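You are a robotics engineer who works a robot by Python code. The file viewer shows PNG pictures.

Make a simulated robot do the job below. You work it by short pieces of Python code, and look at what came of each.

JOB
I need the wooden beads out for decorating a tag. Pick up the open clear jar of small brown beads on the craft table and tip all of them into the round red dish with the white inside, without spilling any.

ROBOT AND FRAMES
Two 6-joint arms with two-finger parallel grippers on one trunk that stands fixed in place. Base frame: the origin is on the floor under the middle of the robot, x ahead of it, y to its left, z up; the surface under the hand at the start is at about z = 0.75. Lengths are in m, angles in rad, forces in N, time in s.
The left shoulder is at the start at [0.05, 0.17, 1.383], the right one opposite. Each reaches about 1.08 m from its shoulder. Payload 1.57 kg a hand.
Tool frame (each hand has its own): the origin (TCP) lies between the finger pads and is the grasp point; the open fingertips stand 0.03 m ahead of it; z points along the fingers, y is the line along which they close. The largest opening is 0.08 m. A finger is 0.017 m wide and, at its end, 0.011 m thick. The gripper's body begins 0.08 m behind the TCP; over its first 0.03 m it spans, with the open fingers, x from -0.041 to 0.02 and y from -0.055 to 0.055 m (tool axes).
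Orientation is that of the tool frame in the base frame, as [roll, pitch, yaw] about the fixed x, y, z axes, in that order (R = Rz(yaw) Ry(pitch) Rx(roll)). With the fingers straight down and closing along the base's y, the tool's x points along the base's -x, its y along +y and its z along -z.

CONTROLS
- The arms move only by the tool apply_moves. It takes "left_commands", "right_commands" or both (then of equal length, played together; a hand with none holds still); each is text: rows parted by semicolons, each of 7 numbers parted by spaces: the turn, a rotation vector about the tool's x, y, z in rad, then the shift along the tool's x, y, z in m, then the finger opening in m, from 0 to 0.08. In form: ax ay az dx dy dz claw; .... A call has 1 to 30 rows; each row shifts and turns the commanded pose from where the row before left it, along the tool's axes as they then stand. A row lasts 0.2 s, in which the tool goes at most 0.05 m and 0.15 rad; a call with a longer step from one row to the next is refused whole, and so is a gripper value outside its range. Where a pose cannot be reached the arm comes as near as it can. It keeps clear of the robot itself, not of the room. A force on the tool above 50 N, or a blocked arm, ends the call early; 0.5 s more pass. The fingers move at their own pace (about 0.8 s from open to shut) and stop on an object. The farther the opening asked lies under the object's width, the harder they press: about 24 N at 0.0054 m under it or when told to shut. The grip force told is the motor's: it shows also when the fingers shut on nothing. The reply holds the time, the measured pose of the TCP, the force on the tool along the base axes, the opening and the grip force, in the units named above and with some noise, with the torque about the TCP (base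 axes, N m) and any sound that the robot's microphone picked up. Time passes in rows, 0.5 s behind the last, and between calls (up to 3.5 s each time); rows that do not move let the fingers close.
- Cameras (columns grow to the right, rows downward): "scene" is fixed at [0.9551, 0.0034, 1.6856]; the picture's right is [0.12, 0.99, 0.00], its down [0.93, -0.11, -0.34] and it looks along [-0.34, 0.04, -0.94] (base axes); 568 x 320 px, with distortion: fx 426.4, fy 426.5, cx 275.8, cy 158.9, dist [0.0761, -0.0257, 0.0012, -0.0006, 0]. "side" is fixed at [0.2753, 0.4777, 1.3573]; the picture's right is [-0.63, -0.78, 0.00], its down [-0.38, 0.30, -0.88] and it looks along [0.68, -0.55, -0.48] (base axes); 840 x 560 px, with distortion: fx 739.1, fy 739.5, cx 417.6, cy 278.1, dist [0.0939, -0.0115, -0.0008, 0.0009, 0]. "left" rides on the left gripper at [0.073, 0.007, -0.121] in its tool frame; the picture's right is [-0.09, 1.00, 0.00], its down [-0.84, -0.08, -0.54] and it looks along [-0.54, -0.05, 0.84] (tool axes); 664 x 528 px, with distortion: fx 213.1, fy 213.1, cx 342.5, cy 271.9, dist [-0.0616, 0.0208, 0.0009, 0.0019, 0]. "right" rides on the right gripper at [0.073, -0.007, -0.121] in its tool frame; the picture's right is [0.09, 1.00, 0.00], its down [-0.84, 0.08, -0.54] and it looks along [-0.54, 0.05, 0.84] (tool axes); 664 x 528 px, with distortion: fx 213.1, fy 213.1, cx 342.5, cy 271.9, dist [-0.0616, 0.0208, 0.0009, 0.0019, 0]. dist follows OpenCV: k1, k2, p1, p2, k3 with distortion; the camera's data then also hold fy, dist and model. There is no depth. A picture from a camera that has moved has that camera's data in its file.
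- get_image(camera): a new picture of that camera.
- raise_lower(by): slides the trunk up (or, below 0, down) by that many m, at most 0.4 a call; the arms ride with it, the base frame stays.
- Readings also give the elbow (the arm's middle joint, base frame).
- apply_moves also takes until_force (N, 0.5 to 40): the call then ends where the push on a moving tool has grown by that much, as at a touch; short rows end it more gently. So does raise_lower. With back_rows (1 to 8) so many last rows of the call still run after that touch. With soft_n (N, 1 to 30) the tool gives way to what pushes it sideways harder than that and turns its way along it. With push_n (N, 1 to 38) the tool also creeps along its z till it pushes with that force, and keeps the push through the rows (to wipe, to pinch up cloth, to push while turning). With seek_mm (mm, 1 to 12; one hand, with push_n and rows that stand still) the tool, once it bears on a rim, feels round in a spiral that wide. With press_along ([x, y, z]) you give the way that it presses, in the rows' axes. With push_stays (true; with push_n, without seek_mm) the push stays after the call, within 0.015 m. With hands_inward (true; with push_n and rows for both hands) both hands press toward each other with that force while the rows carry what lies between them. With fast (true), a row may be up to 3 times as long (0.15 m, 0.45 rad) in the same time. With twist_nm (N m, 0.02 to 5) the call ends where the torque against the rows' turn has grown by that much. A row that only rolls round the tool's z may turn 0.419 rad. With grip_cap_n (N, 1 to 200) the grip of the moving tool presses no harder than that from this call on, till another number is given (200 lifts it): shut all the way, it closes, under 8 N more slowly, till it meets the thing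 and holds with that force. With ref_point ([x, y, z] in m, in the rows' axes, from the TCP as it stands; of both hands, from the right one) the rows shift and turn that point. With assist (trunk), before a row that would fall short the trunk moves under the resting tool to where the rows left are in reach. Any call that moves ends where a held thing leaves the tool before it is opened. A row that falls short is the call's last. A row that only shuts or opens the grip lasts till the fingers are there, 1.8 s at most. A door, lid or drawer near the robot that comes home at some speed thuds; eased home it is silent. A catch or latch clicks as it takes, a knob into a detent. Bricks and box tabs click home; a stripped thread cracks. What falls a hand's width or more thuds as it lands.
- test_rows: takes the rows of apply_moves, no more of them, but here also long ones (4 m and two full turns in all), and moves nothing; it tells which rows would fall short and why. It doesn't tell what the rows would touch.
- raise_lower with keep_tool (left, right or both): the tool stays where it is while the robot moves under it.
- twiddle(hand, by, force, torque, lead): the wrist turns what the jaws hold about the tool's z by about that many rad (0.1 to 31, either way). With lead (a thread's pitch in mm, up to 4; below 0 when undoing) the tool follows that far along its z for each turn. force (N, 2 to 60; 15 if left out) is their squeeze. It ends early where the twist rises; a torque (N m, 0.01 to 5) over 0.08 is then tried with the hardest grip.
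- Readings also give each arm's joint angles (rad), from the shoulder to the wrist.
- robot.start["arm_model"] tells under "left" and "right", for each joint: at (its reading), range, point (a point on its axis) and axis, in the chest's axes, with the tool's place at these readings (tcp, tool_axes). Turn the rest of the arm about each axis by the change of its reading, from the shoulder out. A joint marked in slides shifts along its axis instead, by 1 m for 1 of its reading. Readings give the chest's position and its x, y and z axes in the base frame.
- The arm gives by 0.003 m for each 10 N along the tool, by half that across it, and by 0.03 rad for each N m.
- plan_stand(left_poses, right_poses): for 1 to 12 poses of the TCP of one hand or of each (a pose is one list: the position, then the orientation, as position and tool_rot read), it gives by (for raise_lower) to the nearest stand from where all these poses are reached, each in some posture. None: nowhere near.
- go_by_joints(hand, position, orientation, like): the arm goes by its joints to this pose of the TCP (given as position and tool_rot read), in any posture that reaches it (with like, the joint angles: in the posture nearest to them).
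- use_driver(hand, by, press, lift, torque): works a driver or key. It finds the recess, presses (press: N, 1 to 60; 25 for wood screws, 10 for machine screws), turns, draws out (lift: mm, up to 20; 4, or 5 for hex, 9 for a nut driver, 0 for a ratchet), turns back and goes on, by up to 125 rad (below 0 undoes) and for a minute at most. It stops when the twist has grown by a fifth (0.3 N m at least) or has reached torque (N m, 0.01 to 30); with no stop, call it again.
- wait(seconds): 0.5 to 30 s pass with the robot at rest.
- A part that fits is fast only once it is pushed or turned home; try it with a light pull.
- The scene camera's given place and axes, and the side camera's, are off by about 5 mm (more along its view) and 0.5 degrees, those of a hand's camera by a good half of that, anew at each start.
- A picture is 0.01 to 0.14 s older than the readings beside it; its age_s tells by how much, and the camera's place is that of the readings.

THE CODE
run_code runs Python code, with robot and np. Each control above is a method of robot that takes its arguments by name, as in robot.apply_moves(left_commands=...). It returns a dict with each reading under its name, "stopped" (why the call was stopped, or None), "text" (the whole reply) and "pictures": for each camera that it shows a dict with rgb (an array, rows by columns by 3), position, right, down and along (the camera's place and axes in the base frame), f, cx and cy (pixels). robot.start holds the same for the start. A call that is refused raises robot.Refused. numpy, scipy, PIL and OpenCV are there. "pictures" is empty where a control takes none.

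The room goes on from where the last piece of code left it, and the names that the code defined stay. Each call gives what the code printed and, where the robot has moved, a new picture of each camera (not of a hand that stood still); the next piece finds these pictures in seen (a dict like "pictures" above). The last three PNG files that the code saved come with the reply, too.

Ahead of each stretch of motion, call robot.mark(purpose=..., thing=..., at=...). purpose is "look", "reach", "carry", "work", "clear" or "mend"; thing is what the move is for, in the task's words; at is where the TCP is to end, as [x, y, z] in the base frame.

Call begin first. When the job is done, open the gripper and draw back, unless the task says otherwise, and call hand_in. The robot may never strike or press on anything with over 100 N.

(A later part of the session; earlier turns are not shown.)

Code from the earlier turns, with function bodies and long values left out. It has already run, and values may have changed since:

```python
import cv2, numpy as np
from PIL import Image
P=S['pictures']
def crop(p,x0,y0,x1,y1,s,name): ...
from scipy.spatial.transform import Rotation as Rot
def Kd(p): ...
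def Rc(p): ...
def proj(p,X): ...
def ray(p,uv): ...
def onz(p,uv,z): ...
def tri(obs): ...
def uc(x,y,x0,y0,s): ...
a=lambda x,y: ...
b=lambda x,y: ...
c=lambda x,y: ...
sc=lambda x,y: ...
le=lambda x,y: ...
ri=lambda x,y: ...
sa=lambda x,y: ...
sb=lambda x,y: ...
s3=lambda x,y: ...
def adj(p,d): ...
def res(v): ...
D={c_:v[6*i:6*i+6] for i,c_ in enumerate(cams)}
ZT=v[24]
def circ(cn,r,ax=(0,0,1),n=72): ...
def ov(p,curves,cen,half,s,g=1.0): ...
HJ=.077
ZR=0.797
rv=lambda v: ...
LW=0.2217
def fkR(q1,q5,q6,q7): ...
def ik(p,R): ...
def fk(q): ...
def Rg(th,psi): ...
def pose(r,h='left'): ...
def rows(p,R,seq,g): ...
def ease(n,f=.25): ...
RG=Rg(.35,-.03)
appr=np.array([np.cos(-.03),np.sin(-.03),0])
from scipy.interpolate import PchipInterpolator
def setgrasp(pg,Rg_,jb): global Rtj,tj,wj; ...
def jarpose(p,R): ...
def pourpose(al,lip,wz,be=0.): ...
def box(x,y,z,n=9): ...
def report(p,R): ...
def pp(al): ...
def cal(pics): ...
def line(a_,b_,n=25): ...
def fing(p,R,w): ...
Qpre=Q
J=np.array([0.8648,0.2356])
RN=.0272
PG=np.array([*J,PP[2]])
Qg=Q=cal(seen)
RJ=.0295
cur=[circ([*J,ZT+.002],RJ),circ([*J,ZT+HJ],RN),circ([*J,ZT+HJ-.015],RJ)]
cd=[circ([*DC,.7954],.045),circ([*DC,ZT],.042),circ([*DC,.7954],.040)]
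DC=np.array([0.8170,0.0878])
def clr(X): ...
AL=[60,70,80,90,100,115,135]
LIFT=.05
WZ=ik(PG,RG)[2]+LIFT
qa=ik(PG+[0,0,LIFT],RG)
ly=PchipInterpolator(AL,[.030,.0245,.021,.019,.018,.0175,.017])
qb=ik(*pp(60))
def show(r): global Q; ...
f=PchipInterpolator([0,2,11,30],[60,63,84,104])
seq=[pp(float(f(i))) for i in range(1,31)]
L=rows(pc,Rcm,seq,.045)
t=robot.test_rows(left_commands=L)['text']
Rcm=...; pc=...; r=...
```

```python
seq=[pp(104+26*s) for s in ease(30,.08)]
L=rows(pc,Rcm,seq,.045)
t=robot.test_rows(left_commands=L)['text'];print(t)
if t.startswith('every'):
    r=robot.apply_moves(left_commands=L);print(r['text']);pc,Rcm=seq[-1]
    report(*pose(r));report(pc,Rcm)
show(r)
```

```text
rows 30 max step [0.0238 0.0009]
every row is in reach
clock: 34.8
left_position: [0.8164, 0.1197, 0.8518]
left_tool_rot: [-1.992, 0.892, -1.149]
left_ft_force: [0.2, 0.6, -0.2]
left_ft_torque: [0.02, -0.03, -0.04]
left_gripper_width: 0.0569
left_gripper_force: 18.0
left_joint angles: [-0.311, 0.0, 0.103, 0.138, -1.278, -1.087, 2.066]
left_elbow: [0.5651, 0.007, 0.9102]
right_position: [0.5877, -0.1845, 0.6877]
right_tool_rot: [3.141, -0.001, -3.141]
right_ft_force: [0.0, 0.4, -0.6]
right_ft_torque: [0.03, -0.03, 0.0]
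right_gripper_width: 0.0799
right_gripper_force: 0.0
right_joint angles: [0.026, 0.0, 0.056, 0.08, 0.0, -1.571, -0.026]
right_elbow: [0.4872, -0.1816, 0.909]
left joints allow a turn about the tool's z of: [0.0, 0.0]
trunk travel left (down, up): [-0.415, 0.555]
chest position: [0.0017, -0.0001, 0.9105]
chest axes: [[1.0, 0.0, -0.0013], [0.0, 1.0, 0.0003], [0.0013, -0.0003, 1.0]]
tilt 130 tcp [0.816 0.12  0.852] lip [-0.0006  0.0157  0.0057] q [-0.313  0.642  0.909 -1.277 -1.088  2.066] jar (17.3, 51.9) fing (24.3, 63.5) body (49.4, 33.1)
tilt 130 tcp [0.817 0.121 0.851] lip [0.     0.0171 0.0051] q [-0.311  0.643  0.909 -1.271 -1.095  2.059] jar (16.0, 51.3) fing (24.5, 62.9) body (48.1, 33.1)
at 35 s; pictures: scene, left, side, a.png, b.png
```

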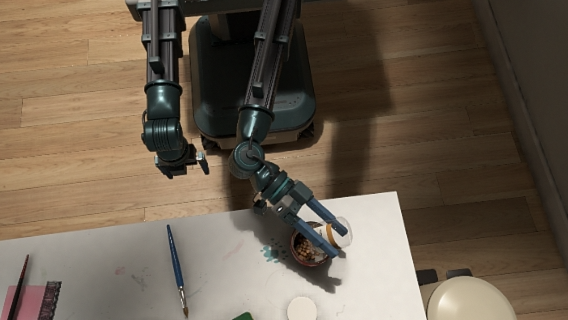

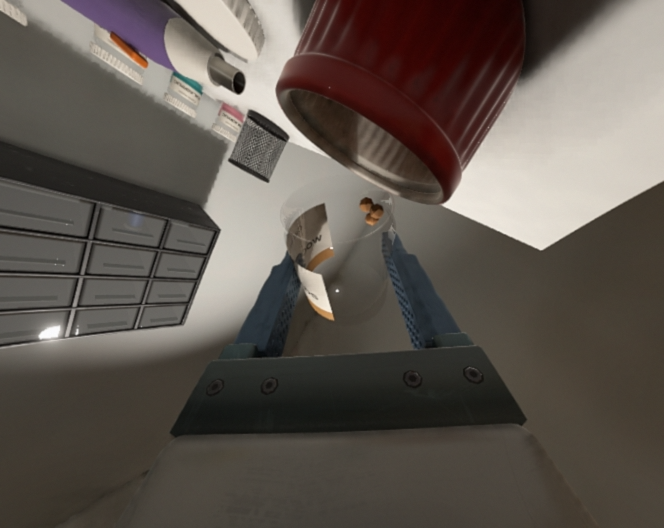

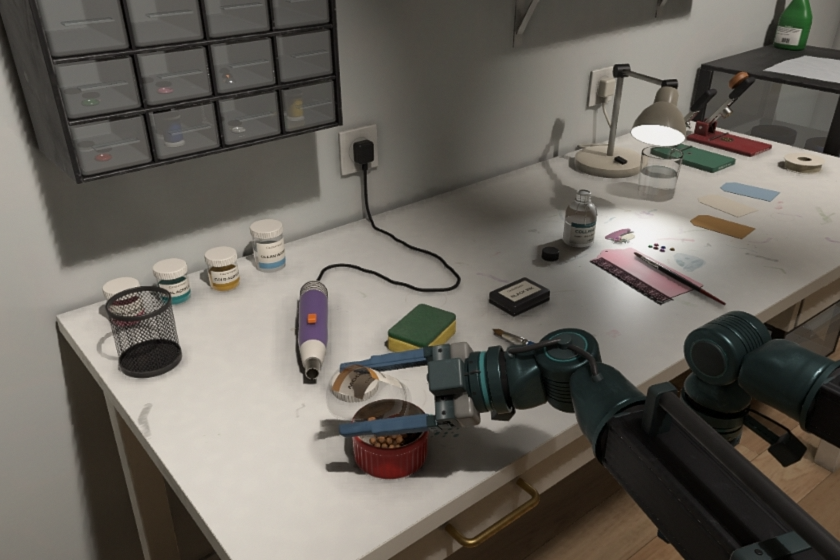

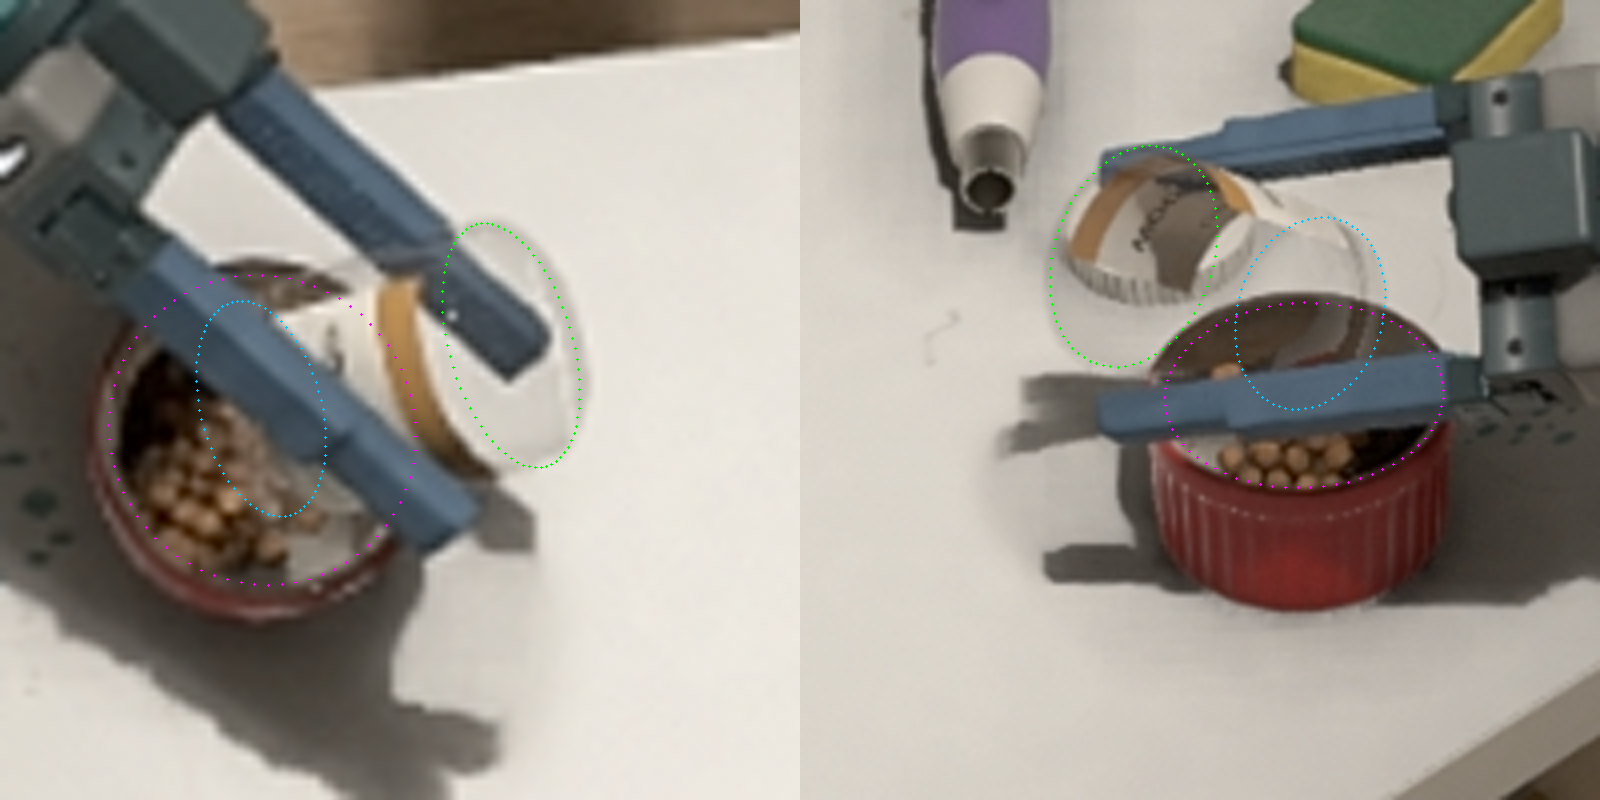

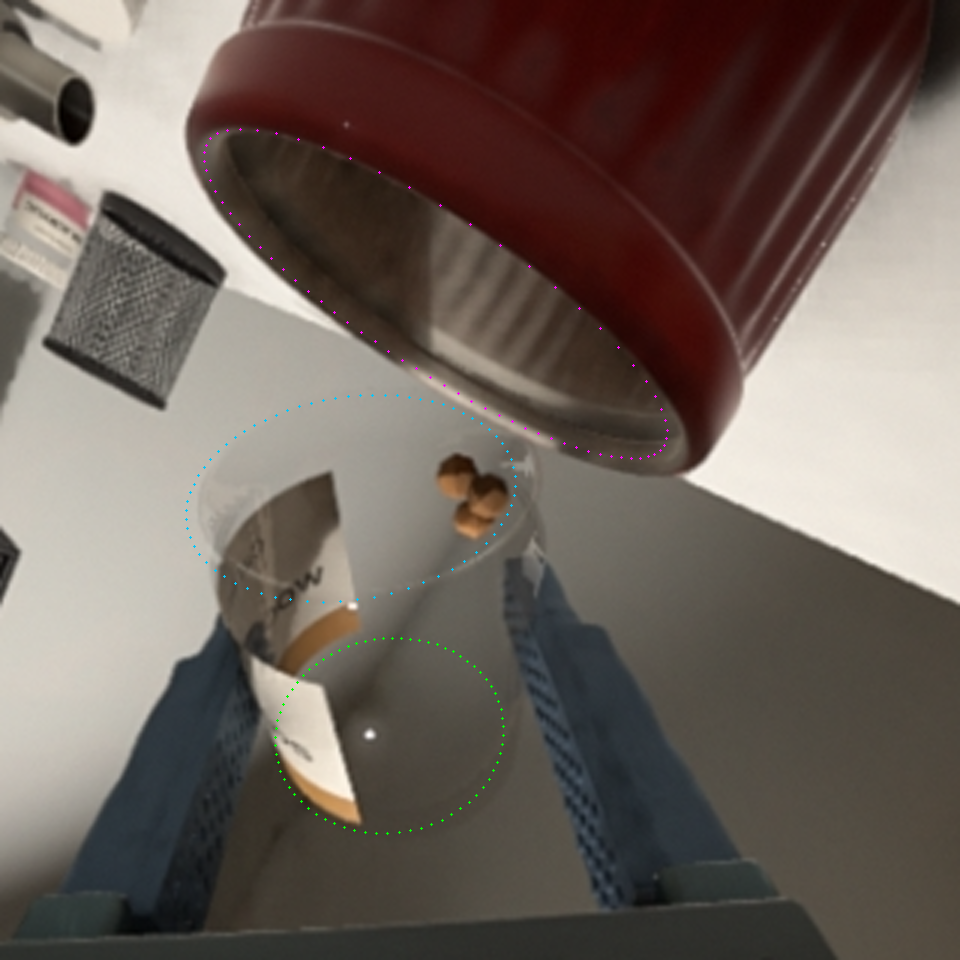

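```python
o,Rj=jarpose(pc,Rcm);M=rv([np.radians(130),0,0]).T@Rj;g0=np.arctan2(M[1,0],M[0,0]);print(g0)
w0=pc-LW*Rcm[:,2];az0=np.arctan2(w0[1]-DC[1],w0[0]-DC[0]);print(w0,az0)
def steep(al):
    s=(al-130)/20;g=g0+(-1.12-g0)*s;A=rv([np.radians(al),0,0]);Rj=A@rv([0,0,g])
    o=np.array([0,float(ly(130))-.005*s,0])-A@np.array([0,-RN,HJ]);w=o+Rj@wj
    o[2]+=WZ-w[2];B=rv([0,0,az0-np.arctan2(w[1],w[0])])
    o=B@o+[*DC,0];Rj=B@Rj
    return o+Rj@tj,Rj@Rtj
for al in range(130,157,4): report(*steep(al))
seq=[steep(130+17*s) for s in ease(15,.15)]
L=rows(pc,Rcm,seq,.045)
t=robot.test_rows(left_commands=L)['text'];print(t)
crop(robot.get_image(camera='left')['pictures']['left'],270,160,430,330,6,'a.png')
```

```text
-0.7057892933492405
[ 0.6626174  -0.02695218  0.90942322] -2.502395059401844
tilt 130 tcp [0.817 0.121 0.851] lip [0.     0.0171 0.0051] q [-0.311  0.643  0.909 -1.271 -1.095  2.059] jar (16.0, 51.3) fing (24.5, 62.9) body (48.1, 33.1)
tilt 134 tcp [0.82  0.117 0.853] lip [0.0017 0.016  0.0057] q [-0.313  0.642  0.909 -1.276 -1.07   1.959] jar (18.1, 52.0) fing (27.3, 67.4) body (49.4, 31.7)
tilt 138 tcp [0.822 0.112 0.857] lip [0.0032 0.0148 0.0087] q [-0.316  0.641  0.909 -1.292 -1.047  1.87 ] jar (21.8, 55.0) fing (32.6, 74.3) body (51.1, 32.1)
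tilt 142 tcp [0.823 0.107 0.863] lip [0.0044 0.0134 0.0141] q [-0.321  0.639  0.909 -1.321 -1.027  1.796] jar (26.2, 60.4) fing (40.3, 83.7) body (53.2, 34.3)
tilt 146 tcp [0.823 0.102 0.87 ] lip [0.0053 0.012  0.0218] q [-0.327  0.636  0.909 -1.362 -1.01   1.736] jar (32.0, 68.1) fing (50.5, 95.3) body (55.0, 38.2)
tilt 150 tcp [0.822 0.097 0.88 ] lip [0.006  0.0105 0.0315] q [-0.334  0.633  0.909 -1.413 -0.998  1.693] jar (40.1, 77.9) fing (63.2, 108.8) body (56.3, 43.7)
tilt 154 tcp [0.82  0.093 0.892] lip [0.0063 0.0091 0.0431] q [-0.341  0.63   0.909 -1.475 -0.991  1.664] jar (50.2, 89.5) fing (77.9, 124.0) body (56.7, 50.5)
rows 15 max step [0.0354 0.0033]
every row is in reach
at 35 s; pictures: scene, side, a.png
```

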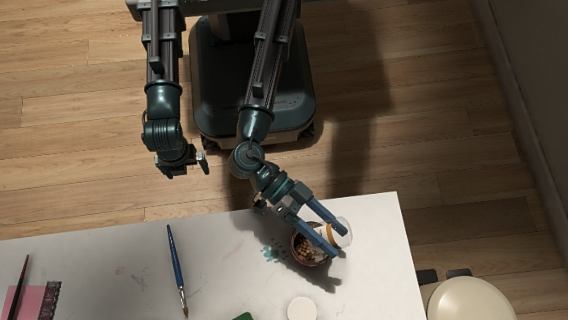

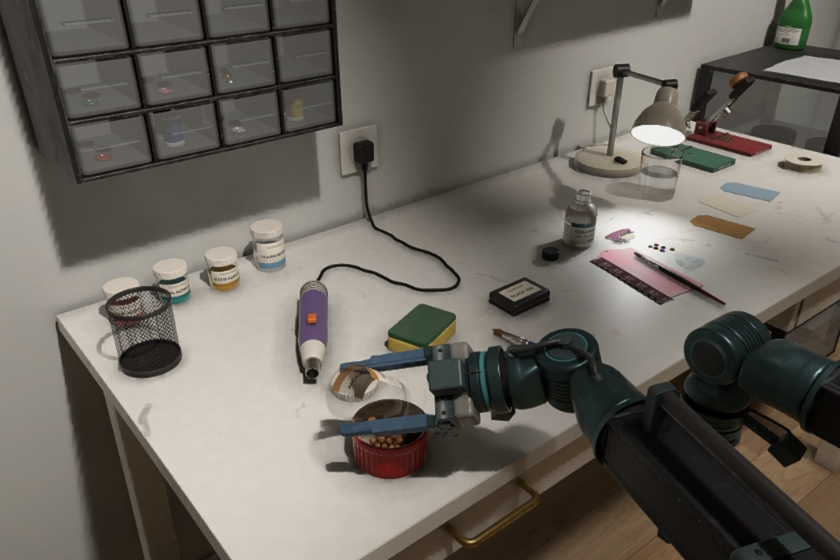

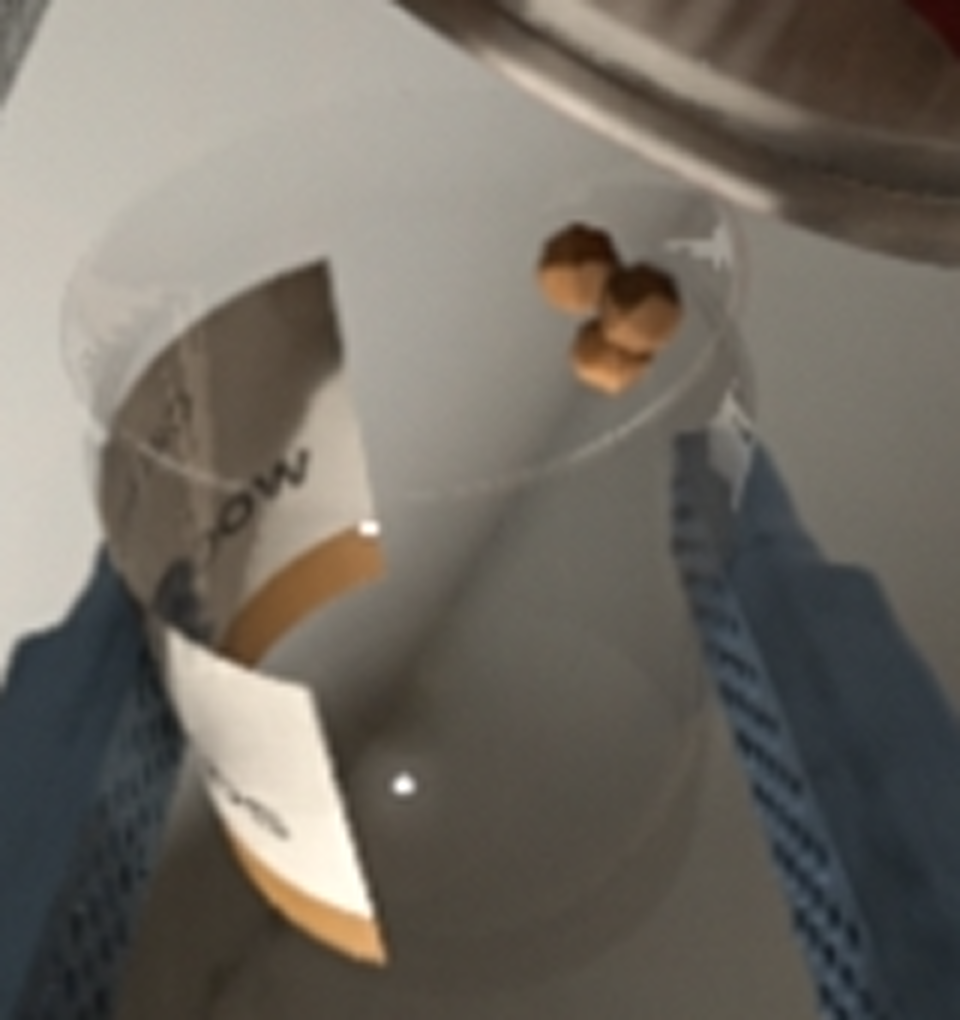

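```python
robot.mark(purpose="work",thing="tip the last beads into the round red dish",at=[float(x) for x in seq[-1][0]])
r=robot.apply_moves(left_commands=L);print(r['text']);pc,Rcm=seq[-1]
report(*pose(r));report(pc,Rcm)
show(r)
```

```text
clock: 38.7
left_position: [0.822, 0.0994, 0.8734]
left_tool_rot: [-2.128, 1.264, -1.444]
left_ft_force: [-0.1, 0.1, -0.5]
left_ft_torque: [-0.02, -0.02, 0.01]
left_gripper_width: 0.0569
left_gripper_force: 17.2
left_joint angles: [-0.328, 0.0, 0.099, 0.133, -1.381, -1.0, 1.731]
left_elbow: [0.5579, -0.0043, 0.9088]
right_position: [0.5877, -0.1845, 0.6877]
right_tool_rot: [3.141, -0.001, -3.141]
right_ft_force: [-0.3, 0.8, 0.6]
right_ft_torque: [0.01, -0.01, 0.03]
right_gripper_width: 0.0799
right_gripper_force: 0.0
right_joint angles: [0.026, 0.0, 0.056, 0.08, 0.0, -1.571, -0.026]
right_elbow: [0.4872, -0.1816, 0.909]
left joints allow a turn about the tool's z of: [4.712, -1.222]
trunk travel left (down, up): [-0.415, 0.555]
chest position: [0.0017, -0.0001, 0.9105]
chest axes: [[1.0, 0.0, -0.0013], [0.0, 1.0, 0.0003], [0.0013, -0.0003, 1.0]]
tilt 147 tcp [0.822 0.099 0.873] lip [0.0046 0.0107 0.0247] q [-0.33   0.633  0.909 -1.38  -1.001  1.73 ] jar (34.4, 71.0) fing (53.9, 99.2) body (56.5, 39.4)
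tilt 147 tcp [0.823 0.1   0.873] lip [0.0055 0.0116 0.024 ] q [-0.329  0.635  0.909 -1.374 -1.007  1.724] jar (33.9, 70.3) fing (53.5, 98.5) body (55.4, 39.5)
at 39 s; pictures: scene, left, side, a.png, b.png
```

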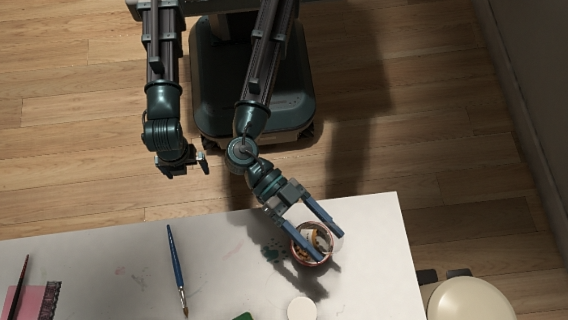

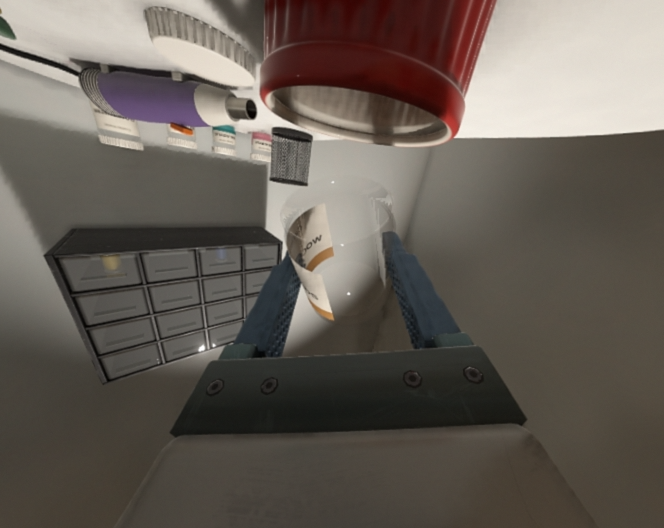

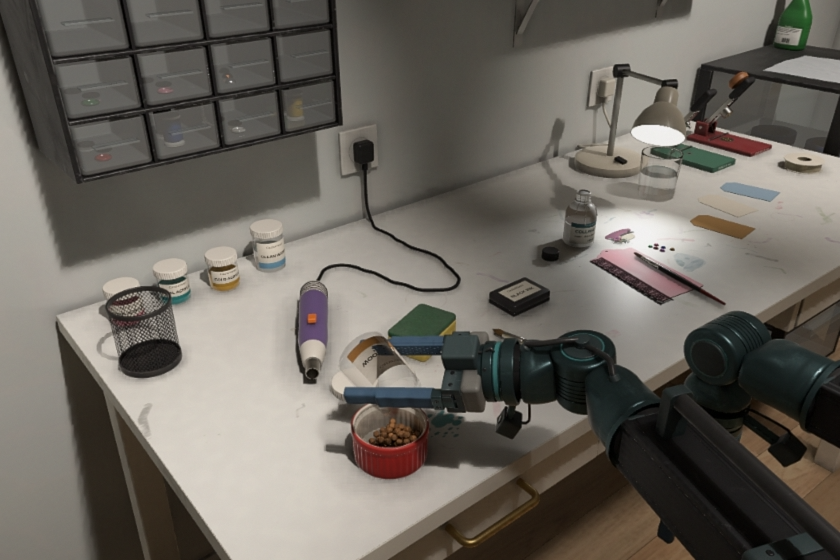

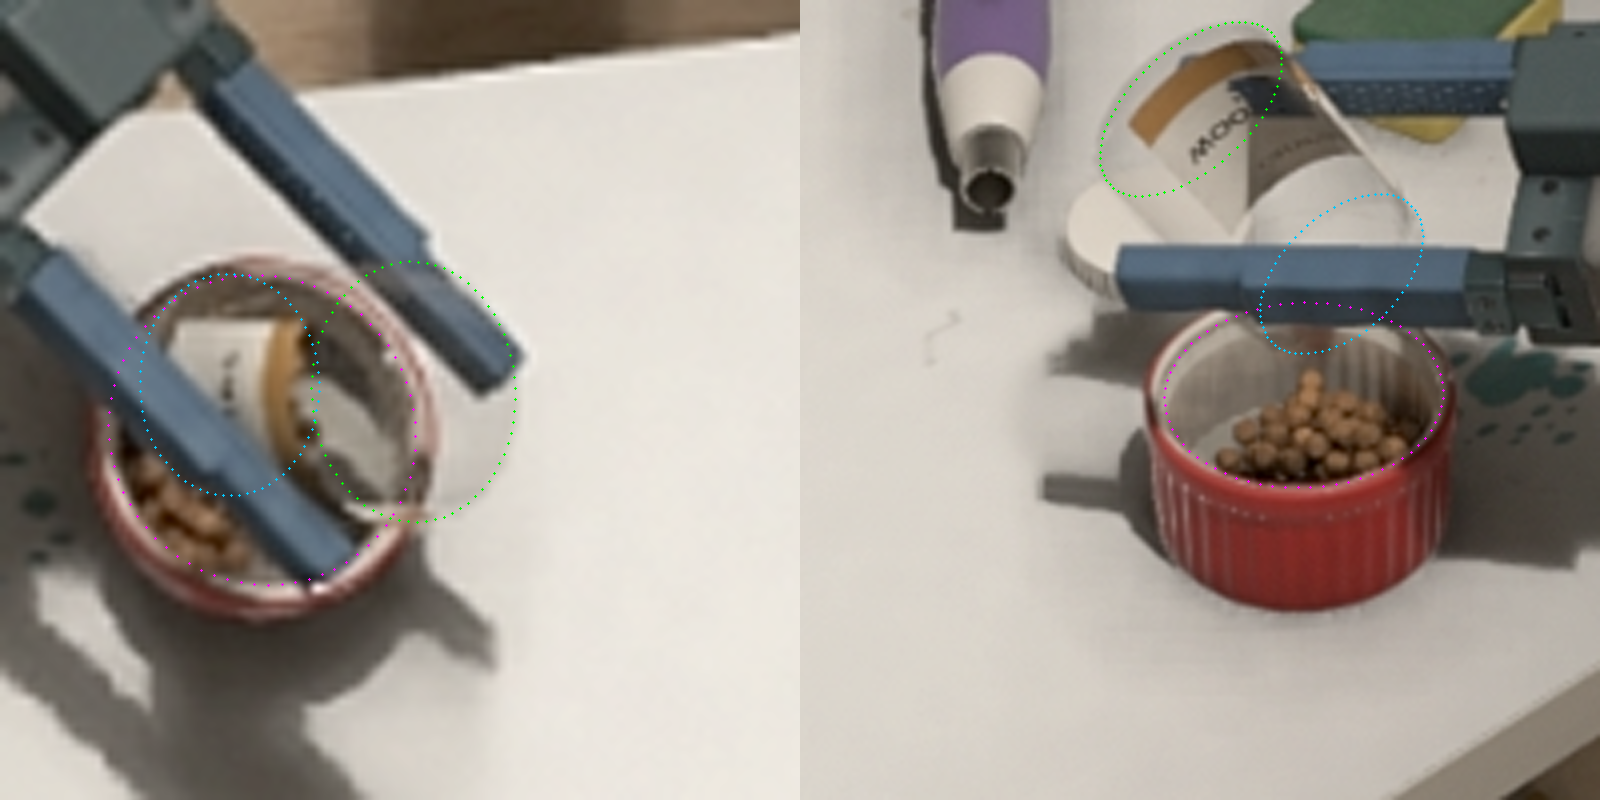

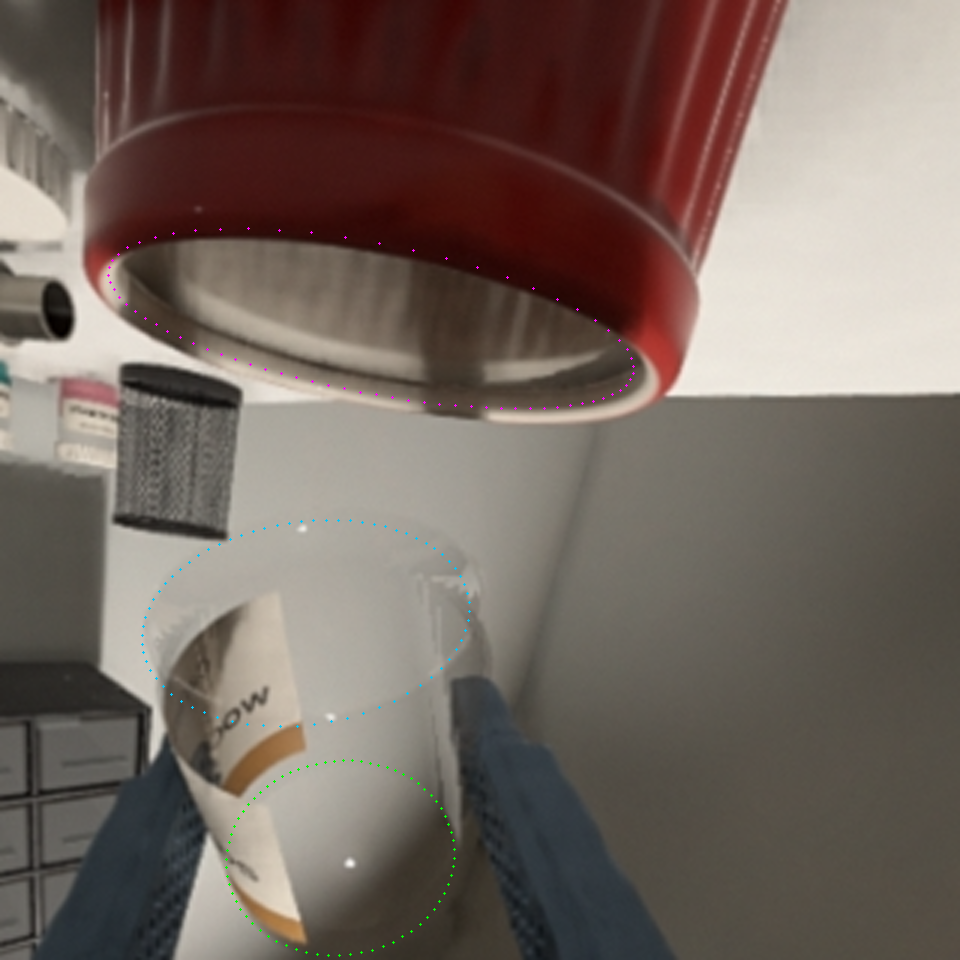

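```python
qc=ik(pc,Rcm)
seq=[fk(qc+(qa-qc)*s) for s in ease(24,.2)]
for s in seq[::2]+[seq[-1]]: report(*s)
L=rows(pc,Rcm,seq,.045)
t=robot.test_rows(left_commands=L)['text'];print(t)
```

```text
tilt 146 tcp [0.823 0.101 0.871] lip [0.0057 0.0121 0.0224] q [-0.326  0.635  0.909 -1.364 -1.004  1.729] jar (32.4, 68.7) fing (51.5, 96.2) body (54.9, 38.6)
tilt 141 tcp [0.826 0.109 0.858] lip [0.007  0.0148 0.0099] q [-0.307  0.634  0.909 -1.288 -0.976  1.773] jar (21.8, 56.2) fing (36.3, 78.6) body (50.3, 32.4)
tilt 129 tcp [0.831 0.121 0.835] lip [ 0.0099  0.0173 -0.011 ] q [-0.268  0.632  0.909 -1.135 -0.922  1.86 ] jar (1.7, 35.2) fing (12.9, 46.8) body (38.8, 24.9)
tilt 115 tcp [0.836 0.133 0.812] lip [ 0.0142  0.0168 -0.0278] q [-0.222  0.629  0.909 -0.952 -0.856  1.965] jar (0.0, 18.3) fing (0.0, 16.3) body (23.5, 24.9)
tilt 100 tcp [0.84  0.142 0.796] lip [ 0.0194  0.0152 -0.0351] q [-0.175  0.627  0.909 -0.769 -0.791  2.07 ] jar (0.0, 11.0) fing (0.0, 0.0) body (13.7, 34.6)
tilt 85 tcp [0.844 0.149 0.787] lip [ 0.0259  0.0152 -0.033 ] q [-0.129  0.624  0.909 -0.586 -0.726  2.175] jar (0.0, 4.0) fing (0.0, 0.0) body (10.3, 33.2)
tilt 69 tcp [0.849 0.158 0.784] lip [ 0.0333  0.0192 -0.0223] q [-0.082  0.622  0.909 -0.403 -0.66   2.28 ] jar (0.0, 0.0) fing (0.0, 0.0) body (7.5, 27.5)
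tilt 53 tcp [0.853 0.169 0.788] lip [ 0.041   0.0294 -0.0042] q [-0.036  0.619  0.909 -0.22  -0.595  2.385] jar (0.0, 0.0) fing (0.3, 0.0) body (7.5, 24.3)
tilt 37 tcp [0.858 0.183 0.798] lip [0.0481 0.0474 0.0191] q [ 0.011  0.616  0.909 -0.037 -0.529  2.49 ] jar (20.1, 3.0) fing (9.2, 3.4) body (22.4, 29.9)
tilt 21 tcp [0.862 0.202 0.811] lip [0.0533 0.074  0.0455] q [ 0.057  0.614  0.909  0.146 -0.464  2.595] jar (48.6, 19.4) fing (32.3, 26.2) body (41.1, 43.7)
tilt 8 tcp [0.864 0.222 0.825] lip [0.0554 0.1029 0.0681] q [ 0.096  0.612  0.909  0.298 -0.409  2.682] jar (70.2, 38.0) fing (55.1, 49.6) body (56.3, 60.6)
tilt 1 tcp [0.865 0.234 0.832] lip [0.0554 0.1195 0.0791] q [ 0.116  0.611  0.909  0.374 -0.382  2.726] jar (79.3, 48.6) fing (69.5, 62.3) body (63.3, 70.6)
tilt 0 tcp [0.865 0.236 0.833] lip [0.0478 0.1478 0.0804] q [ 0.118  0.611  0.909  0.384 -0.379  2.732] jar (80.4, 50.0) fing (71.4, 63.9) body (64.4, 71.9)
rows 24 max step [0.1501 0.0145]
every row is in reach
at 39 s; pictures: scene, side
```

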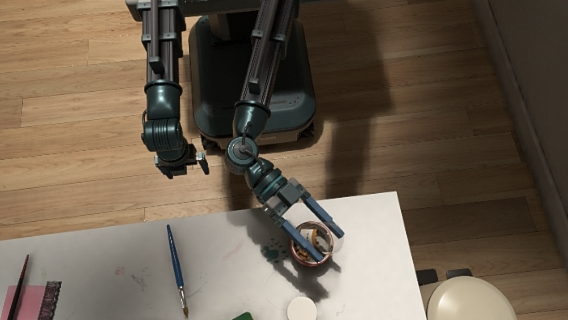

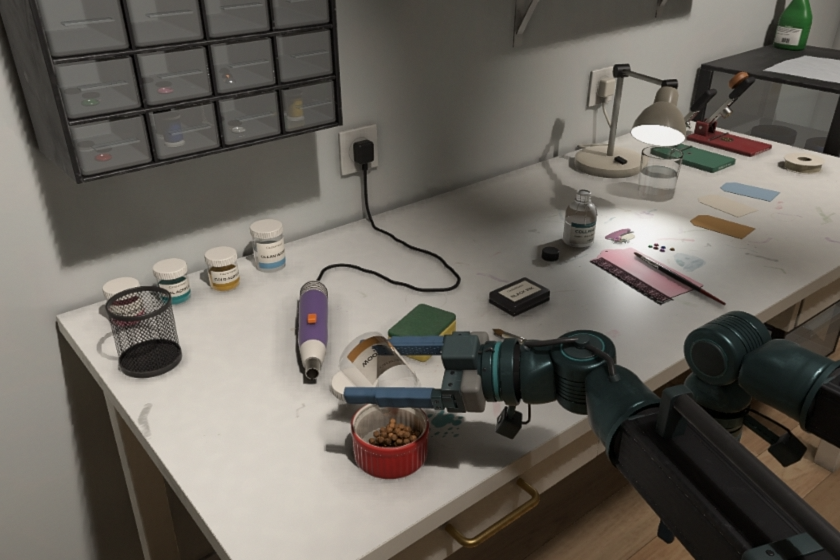

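```python
def ypr(R):
    z=R[:,2];psi=np.arctan2(z[1],z[0]);th=-np.arcsin(z[2]);M=Rg(th,psi).T@R
    return np.array([psi,th,np.arctan2(M[1,0],M[0,0])])
y0=ypr(Rcm);y1=ypr(RG);print(y0,y1);pe=PG+[0,0,LIFT]
def back(s):
    p=pc+(pe-pc)*s;y=y0+(y1-y0)*s;th=np.arcsin((WZ-p[2])/LW)
    return p,Rg(th,y[0])@rv([0,0,y[2]])
seq=[back(s) for s in ease(25,.2)]
for s in seq[::2]: report(*s)
L=rows(pc,Rcm,seq,.045)
t=robot.test_rows(left_commands=L)['text'];print(t)
```

```text
[0.66926039 0.16629694 2.88224067] [-3.00000000e-02  3.50000000e-01  1.86937043e-18]
tilt 147 tcp [0.823 0.101 0.873] lip [0.0056 0.0119 0.0238] q [-0.327  0.635  0.909 -1.372 -1.002  1.736] jar (33.5, 70.1) fing (52.9, 97.8) body (54.9, 39.2)
tilt 143 tcp [0.825 0.107 0.871] lip [0.0064 0.014  0.0225] q [-0.312  0.63   0.909 -1.358 -0.961  1.836] jar (31.0, 68.8) fing (48.2, 92.0) body (50.9, 38.3)
tilt 133 tcp [0.828 0.117 0.868] lip [0.0094 0.0164 0.0208] q [-0.281  0.62   0.909 -1.324 -0.878  2.031] jar (26.8, 67.1) fing (39.4, 81.6) body (43.5, 40.2)
tilt 120 tcp [0.832 0.131 0.864] lip [0.0145 0.0183 0.0215] q [-0.241  0.611  0.909 -1.273 -0.775  2.263] jar (24.6, 67.6) fing (29.9, 70.8) body (36.5, 49.8)
tilt 105 tcp [0.837 0.144 0.86 ] lip [0.0197 0.0211 0.0253] q [-0.197  0.603  0.909 -1.204 -0.672  2.475] jar (26.2, 71.4) fing (24.4, 63.1) body (31.5, 66.2)
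tilt 90 tcp [0.841 0.158 0.856] lip [0.0243 0.026  0.032 ] q [-0.152  0.597  0.909 -1.11  -0.573  2.66 ] jar (29.6, 76.0) fing (22.5, 58.7) body (27.7, 70.0)
tilt 74 tcp [0.845 0.171 0.852] lip [0.0282 0.0339 0.0408] q [-0.105  0.593  0.909 -0.976 -0.48   2.803] jar (35.6, 64.4) fing (24.3, 54.1) body (29.6, 62.4)
tilt 59 tcp [0.849 0.185 0.848] lip [0.0315 0.0454 0.0508] q [-0.058  0.592  0.909 -0.782 -0.4    2.884] jar (44.3, 55.4) fing (30.1, 51.2) body (35.9, 54.7)
tilt 43 tcp [0.853 0.198 0.844] lip [0.0346 0.0608 0.0608] q [-0.01   0.594  0.909 -0.508 -0.343  2.883] jar (54.9, 49.6) fing (39.1, 51.4) body (43.3, 52.4)
tilt 27 tcp [0.857 0.212 0.84 ] lip [0.0379 0.0799 0.0699] q [ 0.038  0.598  0.909 -0.165 -0.322  2.811] jar (66.0, 47.0) fing (48.8, 54.4) body (51.5, 55.5)
tilt 12 tcp [0.861 0.225 0.837] lip [0.0415 0.101  0.0766] q [ 0.082  0.604  0.909  0.159 -0.339  2.742] jar (75.2, 47.6) fing (59.8, 59.0) body (58.7, 62.9)
tilt 3 tcp [0.864 0.233 0.834] lip [0.0442 0.1157 0.0796] q [ 0.109  0.609  0.909  0.333 -0.367  2.729] jar (79.3, 49.2) fing (68.3, 62.6) body (62.6, 69.5)
tilt 0 tcp [0.865 0.236 0.833] lip [0.0478 0.1478 0.0804] q [ 0.118  0.611  0.909  0.384 -0.379  2.732] jar (80.4, 50.0) fing (71.4, 63.9) body (64.4, 71.9)
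rows 25 max step [0.1419 0.0073]
every row is in reach
at 39 s; pictures: scene, side
```

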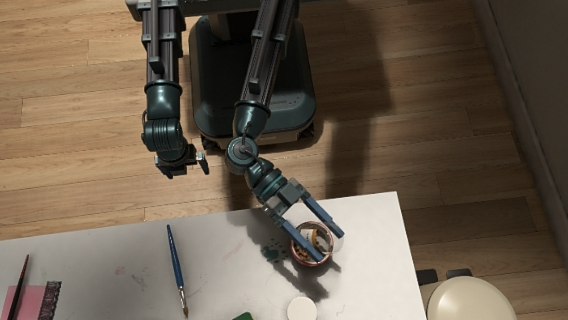

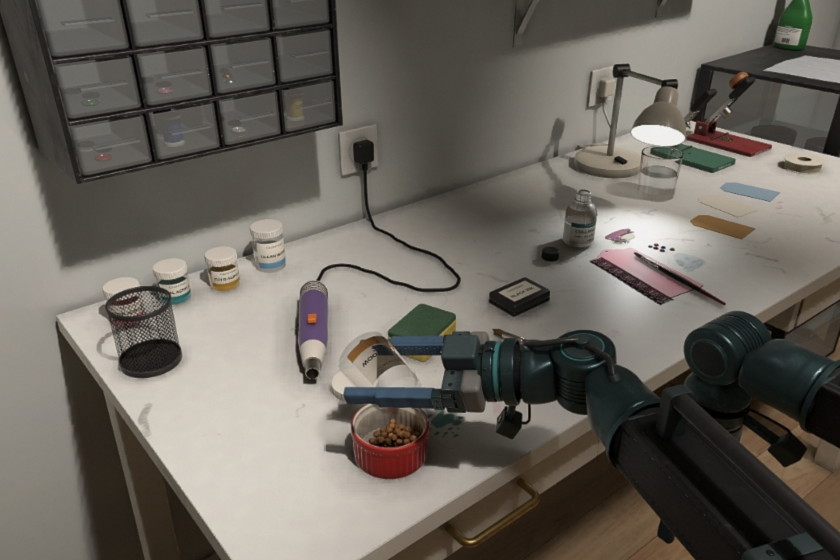

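```python
robot.mark(purpose="carry",thing="empty clear jar",at=[float(x) for x in PG])
r=robot.apply_moves(left_commands=L);print(r['text']);pc,Rcm=seq[-1]
pl,Rl=pose(r);e=Rot.from_matrix(Rl@RG.T).magnitude();print(pl-pc,e)
if r['stopped'] is None and np.linalg.norm(pl-pc)<.005 and e<.025:
    r=robot.raise_lower(by=-LIFT,until_force=3);print(r['text'])
```

```text
clock: 44.6
left_position: [0.8637, 0.2346, 0.835]
left_tool_rot: [3.138, -1.226, -0.033]
left_ft_force: [0.3, 0.4, 0.0]
left_ft_torque: [0.01, -0.02, -0.03]
left_gripper_width: 0.0569
left_gripper_force: 18.1
left_joint angles: [0.119, 0.0, 0.091, 0.119, 0.407, -0.375, 2.709]
left_elbow: [0.5558, 0.2316, 0.909]
right_position: [0.5877, -0.1842, 0.6878]
right_tool_rot: [3.141, -0.001, -3.141]
right_ft_force: [-0.2, 0.8, -0.1]
right_ft_torque: [0.02, -0.02, 0.0]
right_gripper_width: 0.0799
right_gripper_force: 0.0
right_joint angles: [0.026, 0.0, 0.056, 0.08, 0.0, -1.571, -0.026]
right_elbow: [0.4872, -0.1816, 0.909]
left joints allow a turn about the tool's z of: [5.585, -0.175]
trunk travel left (down, up): [-0.415, 0.555]
chest position: [0.0017, 0.0003, 0.9105]
chest axes: [[1.0, 0.0, -0.0013], [0.0, 1.0, -0.0001], [0.0013, 0.0001, 1.0]]
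[-0.0011     -0.001       0.00159722] 0.008321872043348182
clock: 48.4
left_position: [0.8626, 0.2341, 0.7847]
left_tool_rot: [3.138, -1.226, -0.033]
left_ft_force: [-0.3, -0.3, 0.1]
left_ft_torque: [-0.03, -0.01, 0.02]
left_gripper_width: 0.0569
left_gripper_force: 17.8
left_joint angles: [0.119, 0.0, 0.091, 0.119, 0.408, -0.375, 2.707]
left_elbow: [0.5544, 0.2258, 0.8599]
right_position: [0.5862, -0.1842, 0.6402]
right_tool_rot: [3.141, -0.001, -3.141]
right_ft_force: [-0.1, 0.0, -0.7]
right_ft_torque: [0.04, 0.01, 0.02]
right_gripper_width: 0.0799
right_gripper_force: 0.1
right_joint angles: [0.028, 0.0, 0.056, 0.08, 0.0, -1.571, -0.026]
right_elbow: [0.488, -0.1793, 0.8597]
trunk travel left (down, up): [-0.365, 0.605]
chest position: [0.0015, 0.0007, 0.8601]
chest axes: [[1.0, 0.0, -0.0013], [0.0, 1.0, -0.0001], [0.0013, 0.0001, 1.0]]
at 48 s; pictures: scene, right, left, side
```

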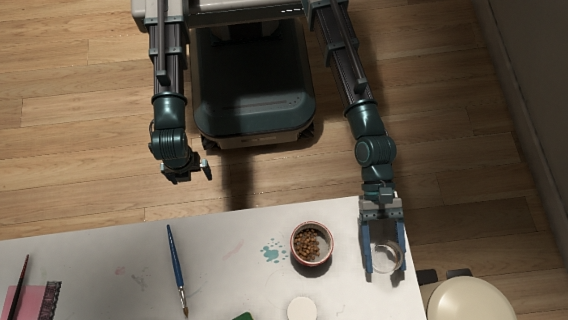

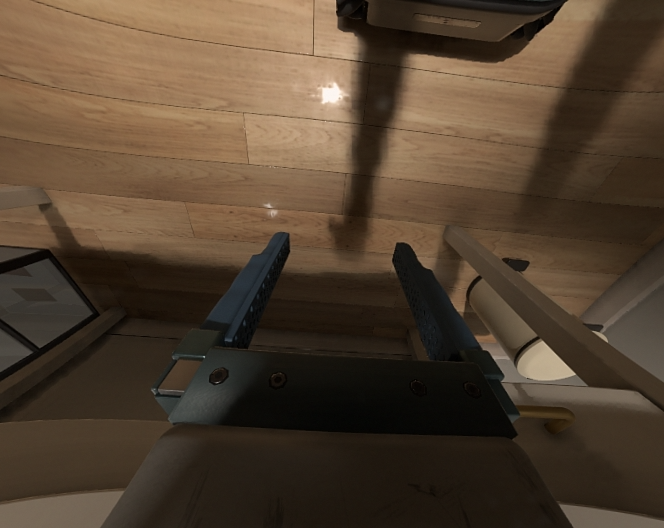

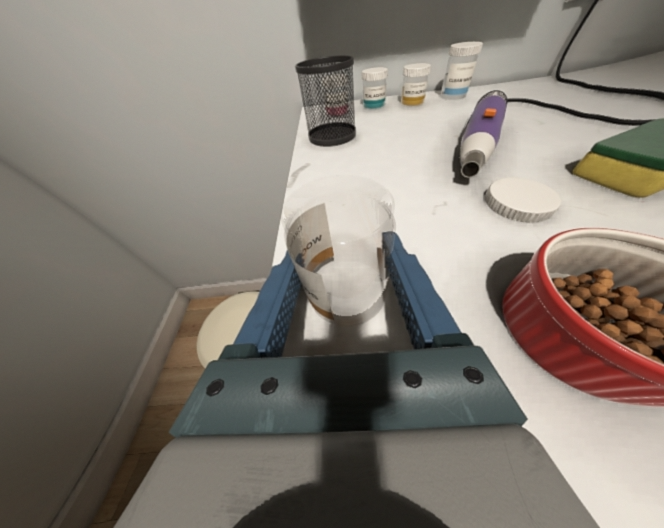

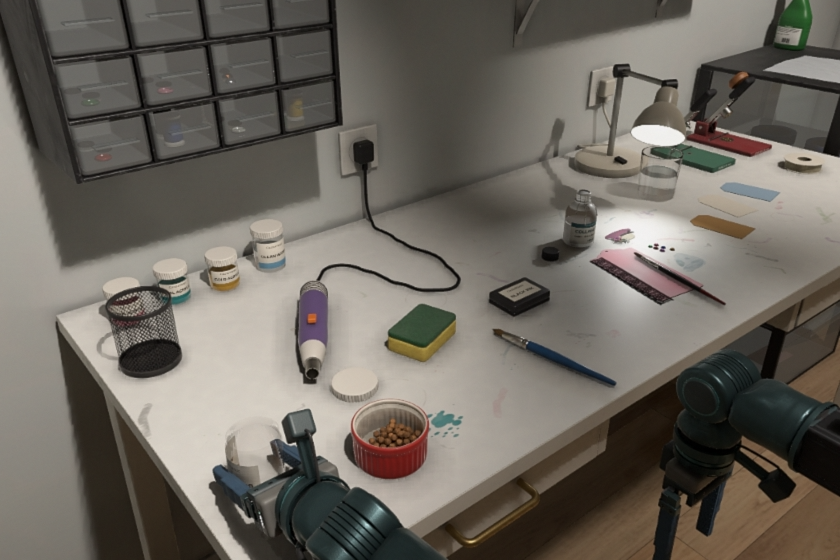

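```python
pc=PG.copy();Rcm=RG
seq=[(pc,RG)]*2+[(pc-.11*appr*s,RG) for s in ease(8,.35)]
L=rows(pc,Rcm,seq,.08)
t=robot.test_rows(left_commands=L)['text'];print(t)
if t.startswith('every'):
    robot.mark(purpose="clear",thing="empty clear jar",at=[float(x) for x in seq[-1][0]+[0,0,.08]])
    r=robot.apply_moves(left_commands=L);print(r['text'])
    Qe=r['pictures']
    if r['stopped'] is None:
        r=robot.raise_lower(by=.08);print(r['text'])
    crop(Qe['side'],190,350,510,560,4,'a.png')
F={k:robot.get_image(camera=k)['pictures'][k] for k in ['scene','left']}
Image.fromarray(cv2.resize(np.vstack([P['scene']['rgb'][130:,130:480],F['scene']['rgb'][130:,130:480]]),None,fx=4,fy=4,interpolation=cv2.INTER_CUBIC)).save('b.png')
crop(F['left'],260,120,620,360,4,'c.png')
```

```text
rows 10 max step [0.     0.0211]
every row is in reach
clock: 51.3
left_position: [0.7548, 0.2384, 0.7847]
left_tool_rot: [3.138, -1.222, -0.033]
left_ft_force: [0.9, -0.4, -0.3]
left_ft_torque: [0.02, -0.03, -0.03]
left_gripper_width: 0.0796
left_gripper_force: 0.1
left_joint angles: [0.152, 0.0, 0.037, 0.065, 0.478, -0.393, 2.632]
left_elbow: [0.4461, 0.2305, 0.8602]
right_position: [0.5863, -0.1841, 0.6403]
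right_tool_rot: [3.141, -0.001, -3.141]
right_ft_force: [-0.4, 0.6, 1.0]
right_ft_torque: [0.02, 0.0, 0.0]
right_gripper_width: 0.0799
right_gripper_force: 0.1
right_joint angles: [0.026, 0.0, 0.056, 0.08, 0.0, -1.573, -0.026]
right_elbow: [0.488, -0.1793, 0.8597]
left joints allow a turn about the tool's z of: [5.585, -0.349]
trunk travel left (down, up): [-0.365, 0.605]
chest position: [0.0014, 0.0007, 0.8601]
chest axes: [[1.0, 0.0, -0.0012], [0.0, 1.0, -0.0001], [0.0012, 0.0001, 1.0]]
clock: 52.8
left_position: [0.754, 0.2382, 0.8644]
left_tool_rot: [3.139, -1.226, -0.035]
left_ft_force: [-0.6, -0.6, 0.0]
left_ft_torque: [0.0, 0.03, -0.03]
left_gripper_width: 0.0796
left_gripper_force: 0.0
left_joint angles: [0.152, 0.0, 0.037, 0.065, 0.48, -0.389, 2.63]
left_elbow: [0.4468, 0.2325, 0.9414]
right_position: [0.588, -0.1833, 0.7182]
right_tool_rot: [3.141, -0.001, -3.141]
right_ft_force: [-0.7, 0.2, 0.4]
right_ft_torque: [0.01, 0.02, 0.0]
right_gripper_width: 0.0799
right_gripper_force: 0.1
right_joint angles: [0.026, 0.0, 0.056, 0.08, 0.0, -1.573, -0.026]
right_elbow: [0.4876, -0.1784, 0.9392]
trunk travel left (down, up): [-0.445, 0.525]
chest position: [0.0019, -0.0011, 0.939]
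chest axes: [[1.0, 0.0, -0.0012], [0.0, 1.0, -0.0001], [0.0012, 0.0001, 1.0]]
Traceback (most recent call last):
  File "code23", line 12, in <module>
    crop(Qe['side'],190,350,510,560,4,'a.png')
         ~~^^^^^^^^
KeyError: 'side'
at 53 s; pictures: scene, right, left, side
```

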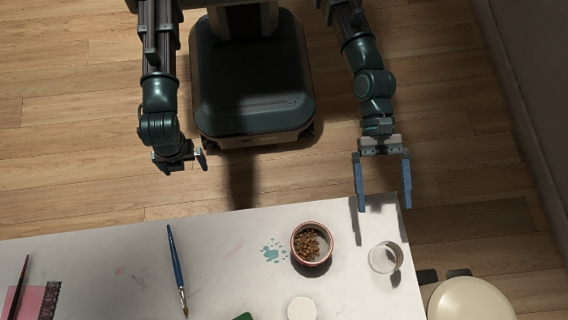

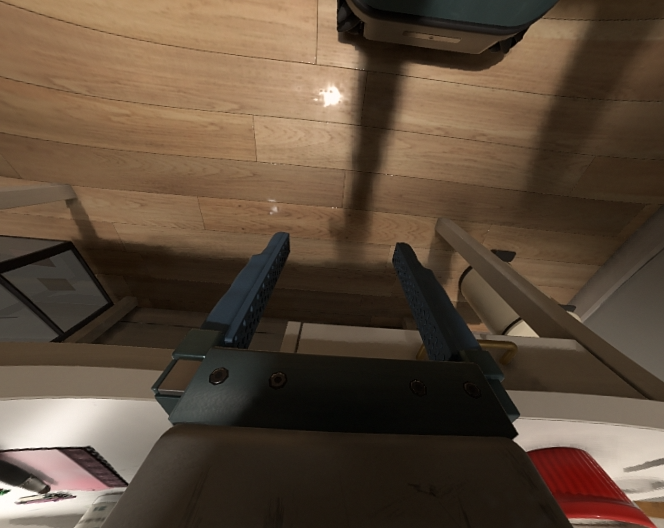

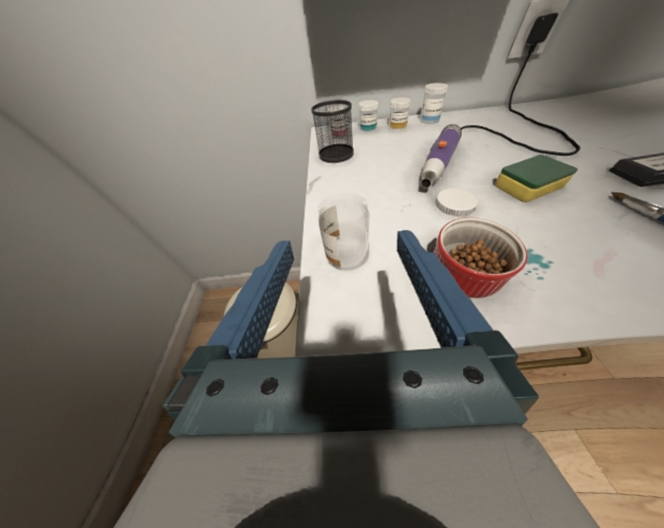

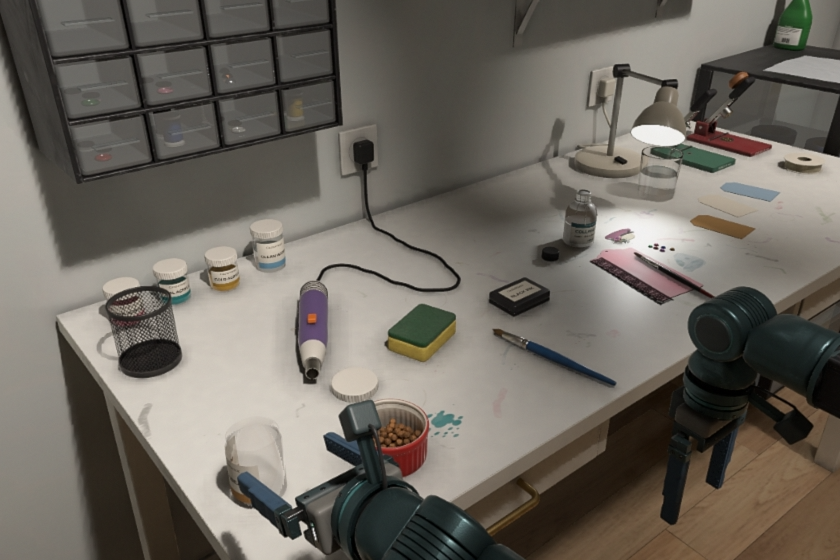

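```python
F={k:robot.get_image(camera=k)['pictures'][k] for k in ['scene','left']}
Image.fromarray(cv2.resize(np.vstack([P['scene']['rgb'][130:,130:480],F['scene']['rgb'][130:,130:480]]),None,fx=4,fy=4,interpolation=cv2.INTER_CUBIC)).save('b.png')
crop(F['left'],260,120,620,360,4,'c.png')
```

```text
at 53 s; pictures: b.png, c.png
```

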